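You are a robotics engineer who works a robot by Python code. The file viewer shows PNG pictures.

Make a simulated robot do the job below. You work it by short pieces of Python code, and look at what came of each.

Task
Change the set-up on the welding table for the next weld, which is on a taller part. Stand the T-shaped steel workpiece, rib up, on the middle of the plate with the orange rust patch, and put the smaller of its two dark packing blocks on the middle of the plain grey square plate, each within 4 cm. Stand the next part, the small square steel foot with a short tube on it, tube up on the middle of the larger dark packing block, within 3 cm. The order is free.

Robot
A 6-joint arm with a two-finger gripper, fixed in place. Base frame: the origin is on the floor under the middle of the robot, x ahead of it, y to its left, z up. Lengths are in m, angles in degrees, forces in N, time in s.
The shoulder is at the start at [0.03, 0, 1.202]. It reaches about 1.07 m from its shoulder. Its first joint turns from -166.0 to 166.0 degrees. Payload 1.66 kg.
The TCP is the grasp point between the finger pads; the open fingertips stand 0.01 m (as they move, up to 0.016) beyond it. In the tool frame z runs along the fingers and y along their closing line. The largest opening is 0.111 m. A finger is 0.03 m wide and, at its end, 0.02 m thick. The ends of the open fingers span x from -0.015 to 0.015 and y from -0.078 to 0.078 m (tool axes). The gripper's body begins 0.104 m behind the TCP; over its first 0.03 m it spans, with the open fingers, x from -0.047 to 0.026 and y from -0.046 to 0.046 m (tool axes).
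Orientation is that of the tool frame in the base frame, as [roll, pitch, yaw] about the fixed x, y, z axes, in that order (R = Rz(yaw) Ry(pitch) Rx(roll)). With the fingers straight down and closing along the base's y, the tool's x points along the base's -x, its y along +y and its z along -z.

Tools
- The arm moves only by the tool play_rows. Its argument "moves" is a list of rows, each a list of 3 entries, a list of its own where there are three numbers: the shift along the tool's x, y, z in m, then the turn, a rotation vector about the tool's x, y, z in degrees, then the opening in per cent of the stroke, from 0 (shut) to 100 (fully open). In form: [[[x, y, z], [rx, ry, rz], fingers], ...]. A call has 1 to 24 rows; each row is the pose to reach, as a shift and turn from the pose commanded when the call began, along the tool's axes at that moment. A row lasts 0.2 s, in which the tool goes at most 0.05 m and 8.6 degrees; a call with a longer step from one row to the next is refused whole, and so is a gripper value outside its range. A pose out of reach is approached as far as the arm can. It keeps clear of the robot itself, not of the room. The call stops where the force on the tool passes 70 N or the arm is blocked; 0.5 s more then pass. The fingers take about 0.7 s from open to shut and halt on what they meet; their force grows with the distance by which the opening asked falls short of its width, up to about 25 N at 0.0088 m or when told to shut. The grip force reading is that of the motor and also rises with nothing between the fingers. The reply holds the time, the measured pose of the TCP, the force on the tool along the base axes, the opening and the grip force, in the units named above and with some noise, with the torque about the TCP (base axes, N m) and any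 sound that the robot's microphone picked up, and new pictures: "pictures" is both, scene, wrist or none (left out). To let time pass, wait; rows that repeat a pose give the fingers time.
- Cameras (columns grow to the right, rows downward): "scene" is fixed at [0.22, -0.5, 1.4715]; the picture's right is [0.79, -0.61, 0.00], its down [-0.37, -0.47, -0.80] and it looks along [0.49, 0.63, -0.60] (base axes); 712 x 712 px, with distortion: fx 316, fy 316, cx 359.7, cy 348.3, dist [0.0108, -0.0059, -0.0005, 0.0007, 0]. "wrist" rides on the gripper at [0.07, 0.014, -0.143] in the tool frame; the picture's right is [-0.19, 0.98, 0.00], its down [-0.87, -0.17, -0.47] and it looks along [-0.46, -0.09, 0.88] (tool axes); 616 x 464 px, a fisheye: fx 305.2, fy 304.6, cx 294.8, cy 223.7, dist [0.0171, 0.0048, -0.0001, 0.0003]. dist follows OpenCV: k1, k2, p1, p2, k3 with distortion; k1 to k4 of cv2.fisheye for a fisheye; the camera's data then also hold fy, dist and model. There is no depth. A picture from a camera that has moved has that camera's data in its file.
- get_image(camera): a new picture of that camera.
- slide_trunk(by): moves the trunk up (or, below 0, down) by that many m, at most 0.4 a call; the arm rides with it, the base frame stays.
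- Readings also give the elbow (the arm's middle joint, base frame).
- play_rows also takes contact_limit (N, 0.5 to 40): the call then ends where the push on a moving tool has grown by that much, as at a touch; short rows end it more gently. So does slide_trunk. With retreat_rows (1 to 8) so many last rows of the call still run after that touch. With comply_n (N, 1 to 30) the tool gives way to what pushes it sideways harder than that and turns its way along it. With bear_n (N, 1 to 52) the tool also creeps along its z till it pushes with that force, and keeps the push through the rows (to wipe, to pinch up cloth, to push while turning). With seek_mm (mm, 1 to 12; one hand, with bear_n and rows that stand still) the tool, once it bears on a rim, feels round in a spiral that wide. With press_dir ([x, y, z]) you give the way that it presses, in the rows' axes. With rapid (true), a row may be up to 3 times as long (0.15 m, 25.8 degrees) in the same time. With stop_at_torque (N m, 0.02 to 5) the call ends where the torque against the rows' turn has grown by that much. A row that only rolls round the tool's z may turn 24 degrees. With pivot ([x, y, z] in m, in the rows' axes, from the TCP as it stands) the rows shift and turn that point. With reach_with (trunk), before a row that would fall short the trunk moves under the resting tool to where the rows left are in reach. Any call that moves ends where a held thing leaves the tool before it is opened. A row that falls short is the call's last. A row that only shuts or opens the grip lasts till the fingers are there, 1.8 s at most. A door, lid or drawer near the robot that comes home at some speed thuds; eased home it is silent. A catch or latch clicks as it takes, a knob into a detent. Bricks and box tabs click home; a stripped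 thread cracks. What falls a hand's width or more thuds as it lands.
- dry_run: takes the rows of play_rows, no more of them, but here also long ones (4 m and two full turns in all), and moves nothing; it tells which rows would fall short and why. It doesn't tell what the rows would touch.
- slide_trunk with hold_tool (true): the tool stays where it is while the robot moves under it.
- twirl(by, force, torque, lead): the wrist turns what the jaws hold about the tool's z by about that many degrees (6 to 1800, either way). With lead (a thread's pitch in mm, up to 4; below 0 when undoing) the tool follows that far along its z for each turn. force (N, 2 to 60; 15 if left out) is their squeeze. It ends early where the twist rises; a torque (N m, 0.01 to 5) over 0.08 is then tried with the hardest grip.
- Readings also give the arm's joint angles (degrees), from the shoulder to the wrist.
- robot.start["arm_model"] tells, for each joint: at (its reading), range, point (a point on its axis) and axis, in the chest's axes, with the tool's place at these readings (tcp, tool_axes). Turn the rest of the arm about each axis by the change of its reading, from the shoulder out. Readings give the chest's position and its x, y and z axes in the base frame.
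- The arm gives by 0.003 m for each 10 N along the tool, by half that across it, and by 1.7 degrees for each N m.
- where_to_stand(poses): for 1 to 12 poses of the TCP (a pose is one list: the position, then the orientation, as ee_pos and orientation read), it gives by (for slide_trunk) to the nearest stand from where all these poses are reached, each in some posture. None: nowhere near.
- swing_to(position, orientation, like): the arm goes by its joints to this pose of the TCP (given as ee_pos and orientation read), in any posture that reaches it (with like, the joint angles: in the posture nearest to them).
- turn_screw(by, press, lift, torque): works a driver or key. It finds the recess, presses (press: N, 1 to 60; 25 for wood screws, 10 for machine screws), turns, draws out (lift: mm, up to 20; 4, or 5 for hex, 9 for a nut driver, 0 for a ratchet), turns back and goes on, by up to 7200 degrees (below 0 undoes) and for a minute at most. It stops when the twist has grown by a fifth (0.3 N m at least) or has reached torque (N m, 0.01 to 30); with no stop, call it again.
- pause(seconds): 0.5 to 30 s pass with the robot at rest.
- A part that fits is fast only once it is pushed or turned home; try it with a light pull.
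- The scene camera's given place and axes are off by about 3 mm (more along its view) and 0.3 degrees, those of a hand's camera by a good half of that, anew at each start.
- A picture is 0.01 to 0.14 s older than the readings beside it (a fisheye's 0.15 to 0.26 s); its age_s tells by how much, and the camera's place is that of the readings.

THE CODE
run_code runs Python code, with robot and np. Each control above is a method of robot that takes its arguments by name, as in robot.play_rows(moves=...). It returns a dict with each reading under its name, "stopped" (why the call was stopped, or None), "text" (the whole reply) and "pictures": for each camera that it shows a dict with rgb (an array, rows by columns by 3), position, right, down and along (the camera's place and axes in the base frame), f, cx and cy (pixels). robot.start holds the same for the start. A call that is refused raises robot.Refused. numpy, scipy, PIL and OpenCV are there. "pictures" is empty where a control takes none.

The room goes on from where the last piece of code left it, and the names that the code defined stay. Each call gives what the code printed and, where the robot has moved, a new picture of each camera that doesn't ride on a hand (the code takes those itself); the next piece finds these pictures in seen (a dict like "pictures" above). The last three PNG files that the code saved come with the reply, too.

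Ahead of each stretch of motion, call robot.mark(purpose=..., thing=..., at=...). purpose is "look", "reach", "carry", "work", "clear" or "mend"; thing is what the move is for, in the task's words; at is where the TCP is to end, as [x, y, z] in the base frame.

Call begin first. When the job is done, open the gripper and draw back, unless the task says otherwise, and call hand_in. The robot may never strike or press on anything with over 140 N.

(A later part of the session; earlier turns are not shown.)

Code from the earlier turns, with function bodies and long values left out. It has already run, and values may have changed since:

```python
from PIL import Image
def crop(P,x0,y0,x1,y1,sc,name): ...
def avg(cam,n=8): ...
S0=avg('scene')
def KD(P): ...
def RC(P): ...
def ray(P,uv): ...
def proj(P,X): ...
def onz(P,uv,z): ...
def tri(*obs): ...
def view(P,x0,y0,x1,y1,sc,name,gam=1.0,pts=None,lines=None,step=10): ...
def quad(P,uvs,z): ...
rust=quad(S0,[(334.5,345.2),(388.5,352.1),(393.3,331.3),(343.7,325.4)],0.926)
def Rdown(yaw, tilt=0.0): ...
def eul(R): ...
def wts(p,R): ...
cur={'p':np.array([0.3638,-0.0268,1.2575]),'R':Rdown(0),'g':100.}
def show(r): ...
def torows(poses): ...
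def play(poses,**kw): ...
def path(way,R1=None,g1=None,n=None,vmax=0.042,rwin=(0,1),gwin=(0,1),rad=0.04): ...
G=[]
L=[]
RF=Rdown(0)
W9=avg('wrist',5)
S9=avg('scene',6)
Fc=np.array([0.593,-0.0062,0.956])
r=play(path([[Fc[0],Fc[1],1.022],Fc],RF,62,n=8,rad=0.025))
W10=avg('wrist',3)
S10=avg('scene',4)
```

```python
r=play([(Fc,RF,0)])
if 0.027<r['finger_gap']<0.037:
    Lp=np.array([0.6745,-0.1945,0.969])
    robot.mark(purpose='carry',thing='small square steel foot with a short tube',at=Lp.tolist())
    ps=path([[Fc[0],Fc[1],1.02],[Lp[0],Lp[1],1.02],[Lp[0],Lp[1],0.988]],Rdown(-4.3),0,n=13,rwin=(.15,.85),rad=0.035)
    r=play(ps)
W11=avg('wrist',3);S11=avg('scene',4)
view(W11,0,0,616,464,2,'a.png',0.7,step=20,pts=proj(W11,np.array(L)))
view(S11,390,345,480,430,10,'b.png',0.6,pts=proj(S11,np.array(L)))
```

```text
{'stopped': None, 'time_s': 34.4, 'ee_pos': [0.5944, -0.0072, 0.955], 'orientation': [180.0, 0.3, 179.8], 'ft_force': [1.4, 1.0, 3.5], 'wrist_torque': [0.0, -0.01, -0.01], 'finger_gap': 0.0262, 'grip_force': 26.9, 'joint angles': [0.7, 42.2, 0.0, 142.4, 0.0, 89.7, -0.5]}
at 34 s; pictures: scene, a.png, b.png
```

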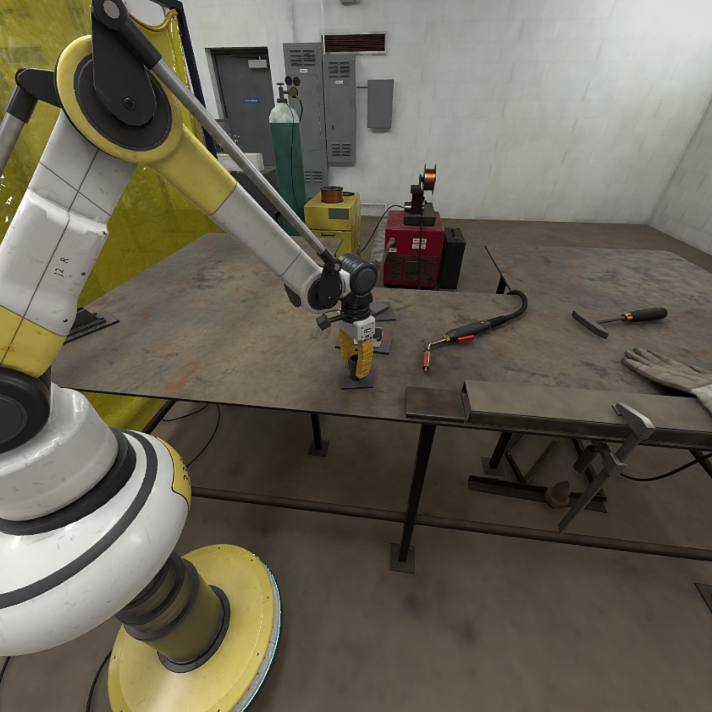

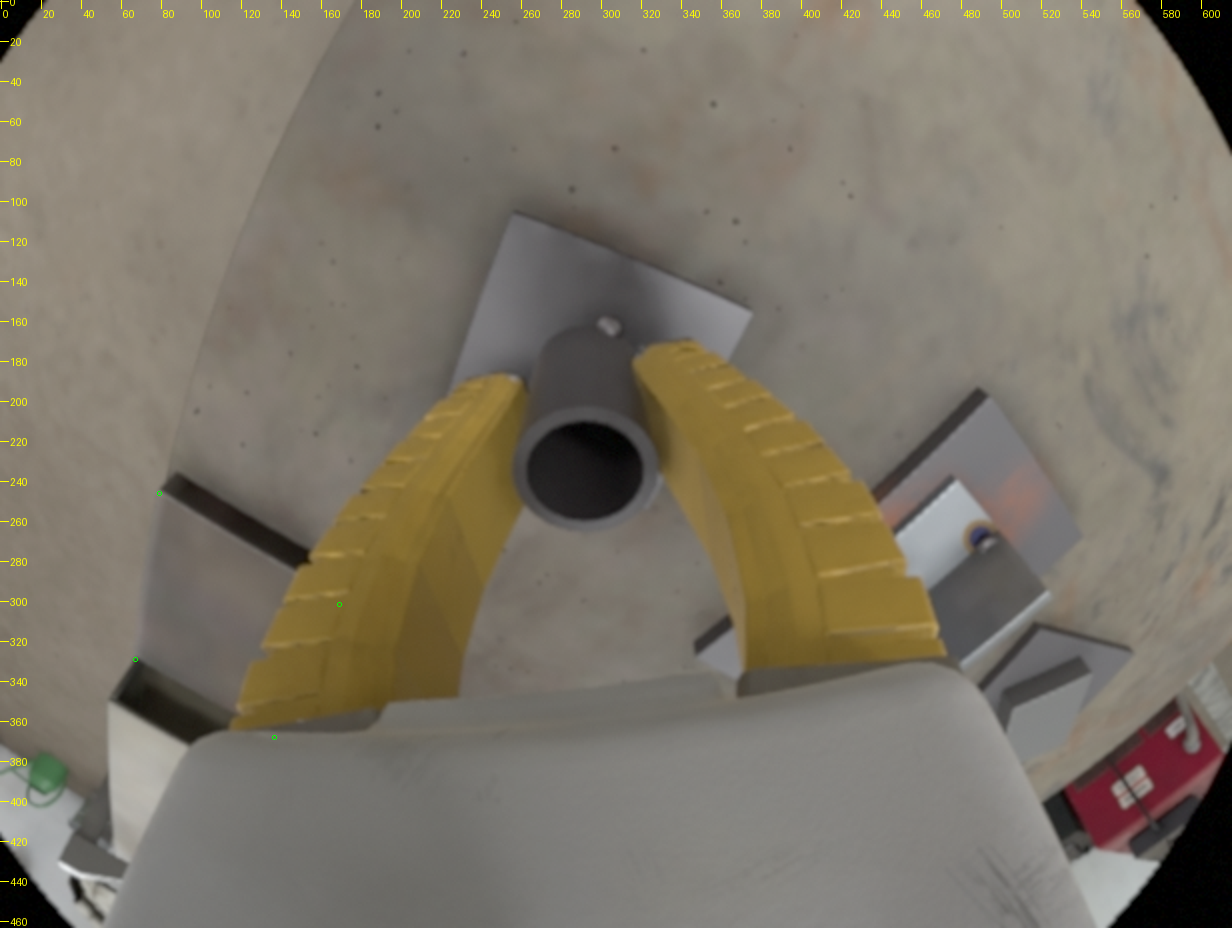

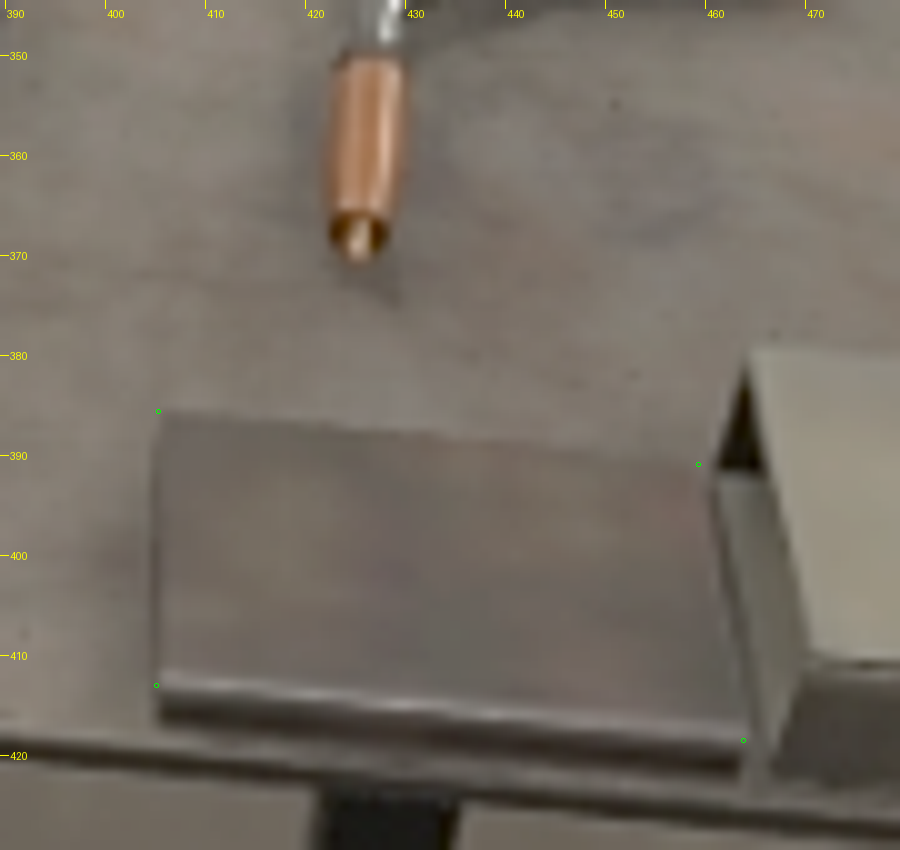

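```python
a=onz(W11,(256.3,106),0.921);b=onz(W11,(376,155.5),0.921);e=b-a
print(a,b,np.linalg.norm(e),np.degrees(np.arctan2(e[1],e[0])))
n=np.array([e[1],-e[0],0]);print('base ctr',(a+b)/2+n/2,'tube',onz(W11,(292.3,234.5),0.98),'dia',np.linalg.norm(onz(W11,(256,234.5),0.98)-onz(W11,(329,234.5),0.98)))
print('before',onz(W10,(291,238.3),0.98))
view(S11,325,335,395,400,14,'a.png',0.7)
```

```text
[ 0.5372 -0.0173  0.921 ] [0.5795 0.0469 0.921 ] 0.07686442837228372 56.6160334749448
base ctr [ 0.5905 -0.0063  0.921 ] tube [ 0.5901 -0.0066  0.98  ] dia 0.032713236039332225
before [ 0.5919 -0.0069  0.98  ]
at 34 s; pictures: a.png
```

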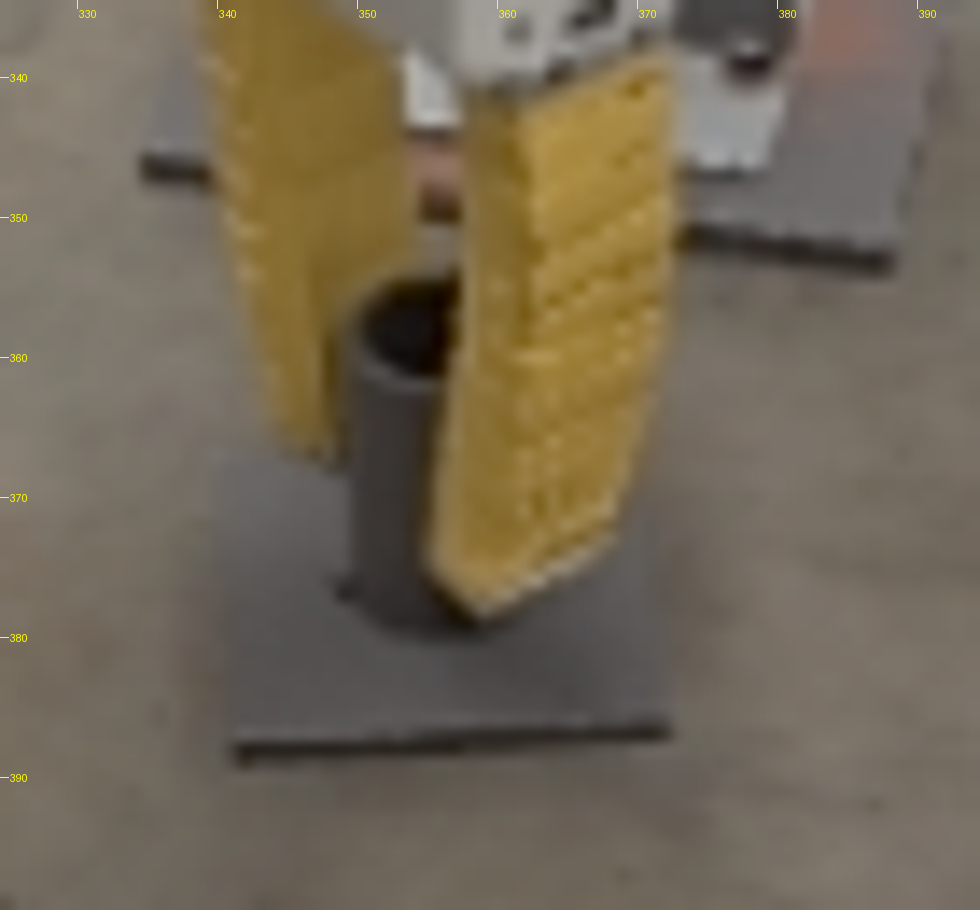

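```python
Lp=np.array([0.677,-0.1945,0.969])
robot.mark(purpose='carry',thing='small square steel foot with a short tube',at=Lp.tolist())
ps=path([[Fc[0],Fc[1],1.015],[Lp[0],Lp[1],1.015],[Lp[0],Lp[1],0.988]],Rdown(-11.3),0,n=14,rwin=(.15,.85),rad=0.035)
r=play(ps)
W12=avg('wrist',3);S12=avg('scene',4)
view(W12,0,0,616,464,2,'a.png',0.7,step=20,pts=proj(W12,np.array(L)))
view(S12,390,345,480,430,10,'b.png',0.6,pts=proj(S12,np.array(L)))
```

```text
{'stopped': None, 'time_s': 37.5, 'ee_pos': [0.6778, -0.1953, 0.9869], 'orientation': [-180.0, -0.1, 168.6], 'ft_force': [-0.7, -0.6, -3.7], 'wrist_torque': [0.01, 0.03, -0.02], 'finger_gap': 0.0252, 'grip_force': 25.0, 'joint angles': [16.8, 51.5, 0.0, 125.0, 0.0, 90.2, -5.4]}
at 38 s; pictures: scene, a.png, b.png
```

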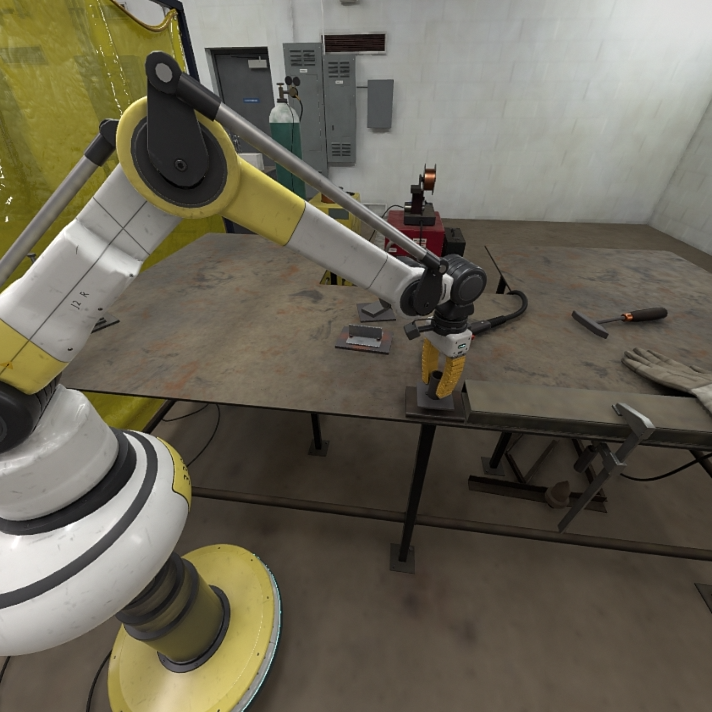

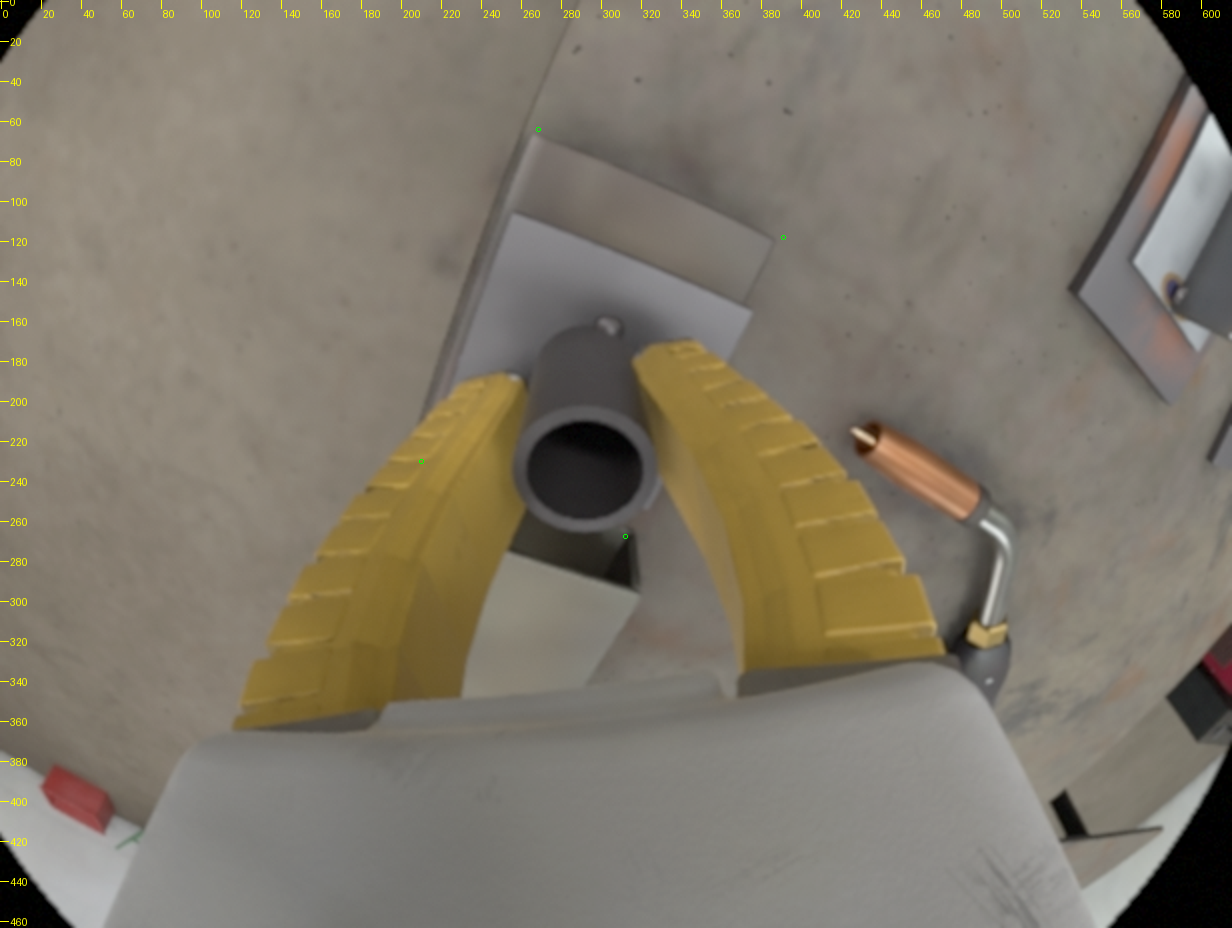

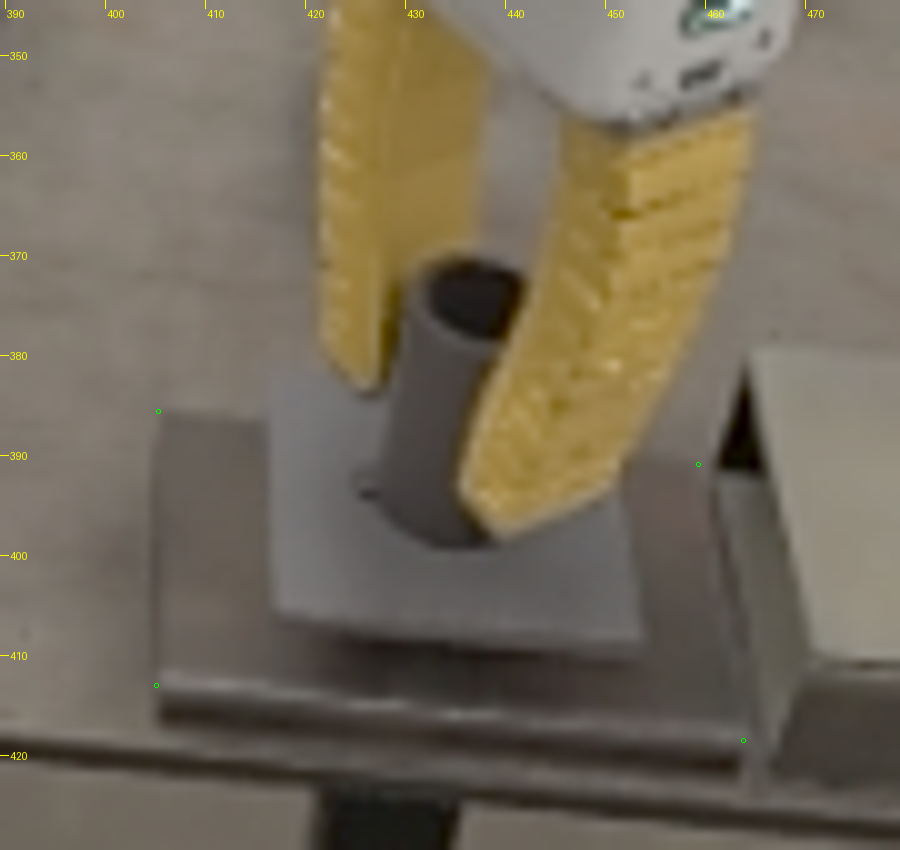

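```python
Lp=np.array([0.6775,-0.1958,0.969])
robot.mark(purpose='carry',thing='small square steel foot with a short tube',at=Lp.tolist())
zs=[0.983,0.978,0.974]+list(np.arange(0.972,0.954,-0.002))
r=play([(np.array([Lp[0],Lp[1],z]),cur['R'],0) for z in zs],contact_limit=4)
S13=avg('scene',4)
view(S13,390,345,480,430,10,'b.png',0.6)
```

```text
{'stopped': "stopped in row 6: the force on the tool changed by as much as was asked; the commanded pose now lies on the row's line, as far along as the tool got", 'time_s': 39.2, 'ee_pos': [0.6782, -0.1956, 0.9726], 'orientation': [-180.0, -0.1, 168.6], 'ft_force': [0.0, 0.7, -2.8], 'wrist_torque': [-0.01, -0.01, -0.04], 'finger_gap': 0.0256, 'grip_force': 25.9, 'joint angles': [16.8, 53.1, 0.0, 126.4, -0.1, 90.2, -5.4]}
at 39 s; pictures: scene, b.png
```

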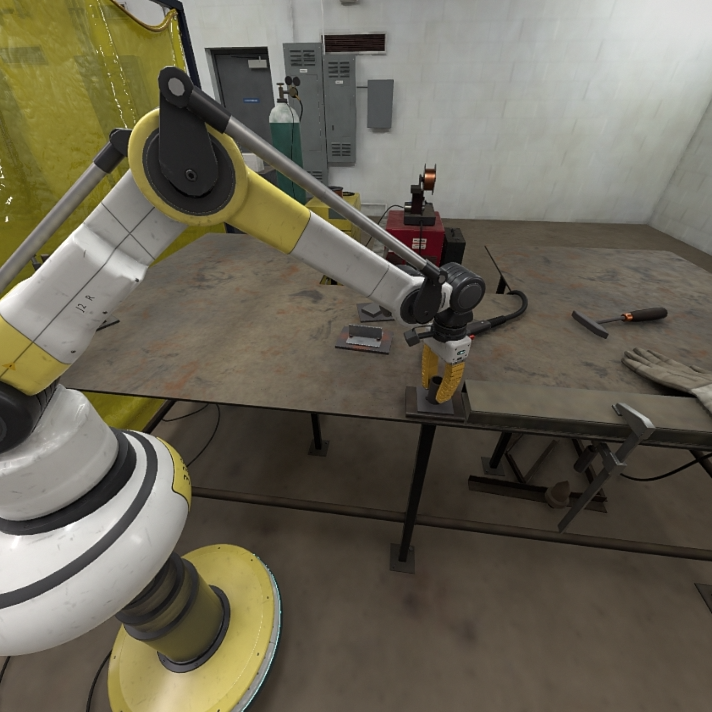

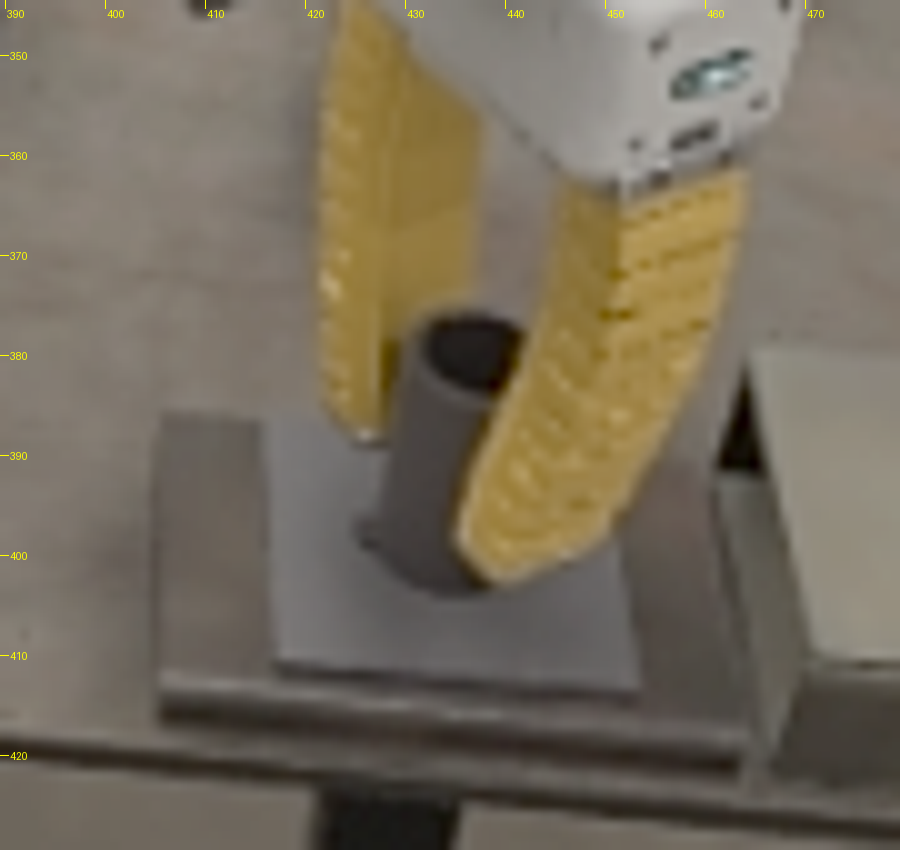

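```python
p=cur['p']+np.array([0,0,-0.0012])
E=np.array([0.56,-0.16,1.17])
robot.mark(purpose='clear',thing='small square steel foot with a short tube',at=E.tolist())
r=play([(p,cur['R'],0),(p,cur['R'],60)])
r=play(path([[p[0],p[1],1.08],E],None,100,n=10,gwin=(.3,.8),rad=0.04))
W14=avg('wrist',4);S14=avg('scene',8)
view(W14,0,0,616,464,2,'a.png',0.8,step=20)
view(S14,320,290,480,430,7,'b.png',0.65)
dd=np.abs(S14['rgb'].astype(float)-S0['rgb']).max(2)
Image.fromarray(np.clip(dd*5,0,255).astype(np.uint8)).save('c.png')
```

```text
{'stopped': None, 'time_s': 40.0, 'ee_pos': [0.6766, -0.1963, 0.9715], 'orientation': [-179.9, -0.1, 168.5], 'ft_force': [-0.5, -0.2, -0.2], 'wrist_torque': [-0.02, -0.01, -0.01], 'finger_gap': 0.0672, 'grip_force': 1.4, 'joint angles': [16.8, 53.2, 0.0, 126.5, -0.1, 90.2, -5.4]}
{'stopped': None, 'time_s': 42.4, 'ee_pos': [0.5589, -0.1601, 1.1687], 'orientation': [-180.0, 0.0, 168.5], 'ft_force': [-0.1, -1.3, 0.2], 'wrist_torque': [0.02, 0.01, 0.01], 'finger_gap': 0.1104, 'grip_force': 0.0, 'joint angles': [16.8, 20.9, 0.0, 112.6, -0.1, 90.0, -5.4]}
at 42 s; pictures: scene, a.png, b.png, c.png
```

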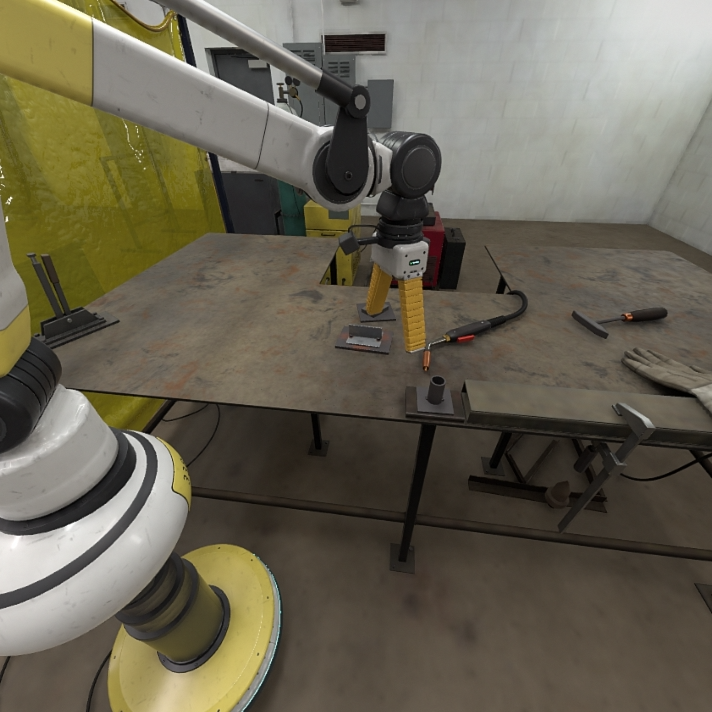

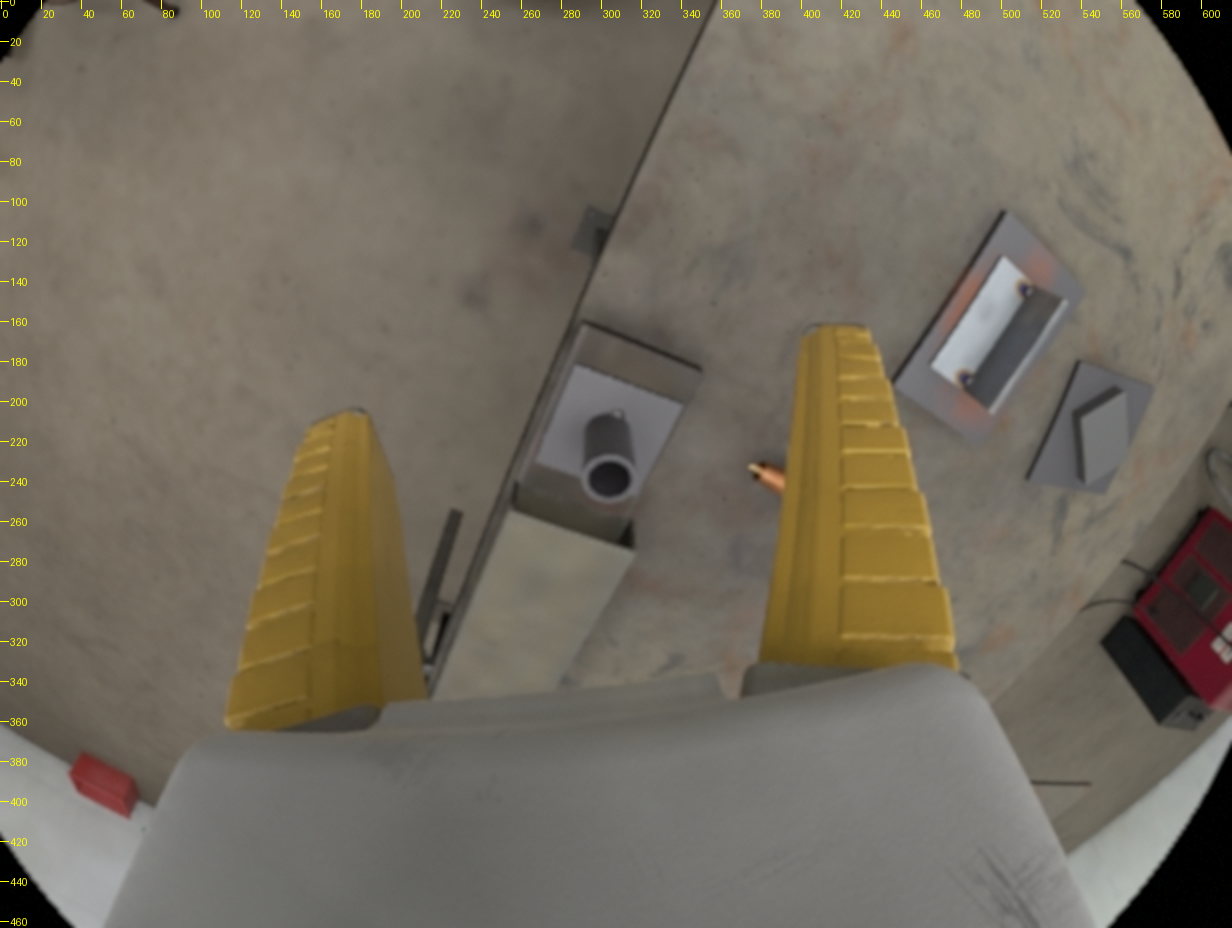

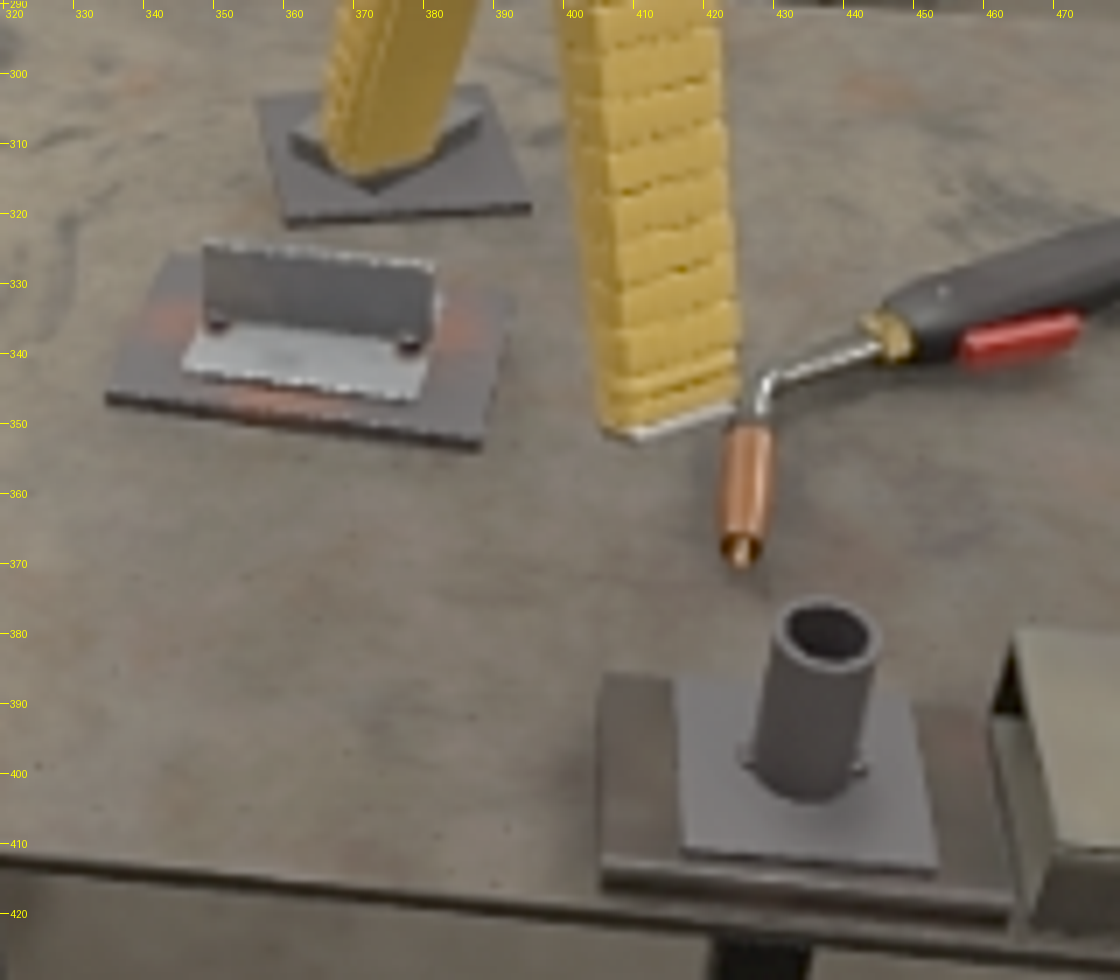

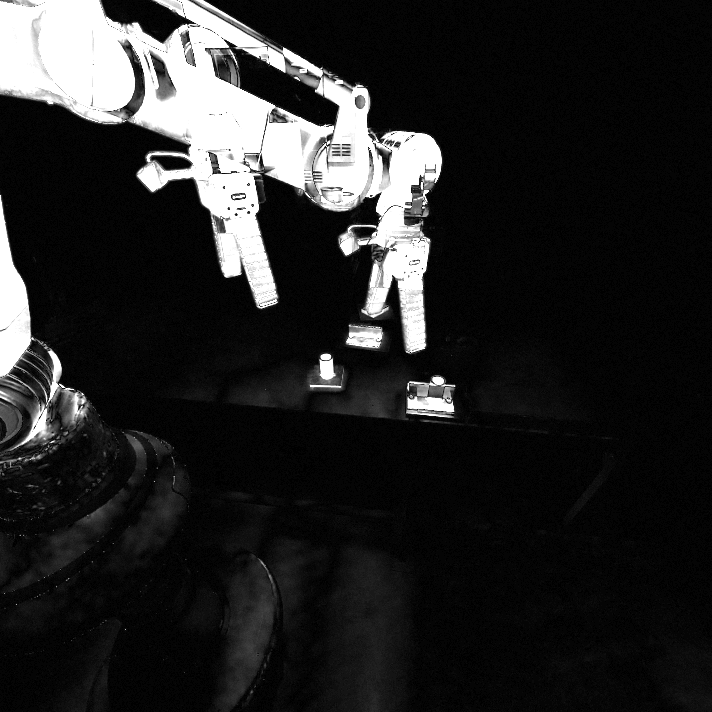

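```python
f=tri((S14,(437.5,380)),(W14,(304.3,239)));print('foot',f,np.linalg.norm((f[0]-np.mean(L,0))[:2]))
a=tri((S14,(348.6,324)),(W14,(533,150)));b=tri((S14,(381.8,327)),(W14,(495.5,206)));print(a,b)
print('T',np.linalg.norm(((a[0]+b[0])/2-rust.mean(0))[:2]))
c=(onz(S14,(361,308.3),0.938)+onz(S14,(388.3,305.5),0.938))/2;print('block',c,np.linalg.norm((c-np.mean(G,0))[:2]))
```

```text
foot (array([ 0.6739, -0.195 ,  0.9958]), [0.0022, 0.0022]) 0.0016826832505377116
(array([0.6788, 0.144 , 0.973 ]), [0.0014, 0.0014]) (array([0.7416, 0.0686, 0.975 ]), [0.0022, 0.0022])
T 0.005852322291040308
block [0.8477 0.2213 0.938 ] 0.0013593302862289045
at 42 s; pictures: none, as the robot has not moved
```

Request:
hand_in()

```text
Handed in.
```

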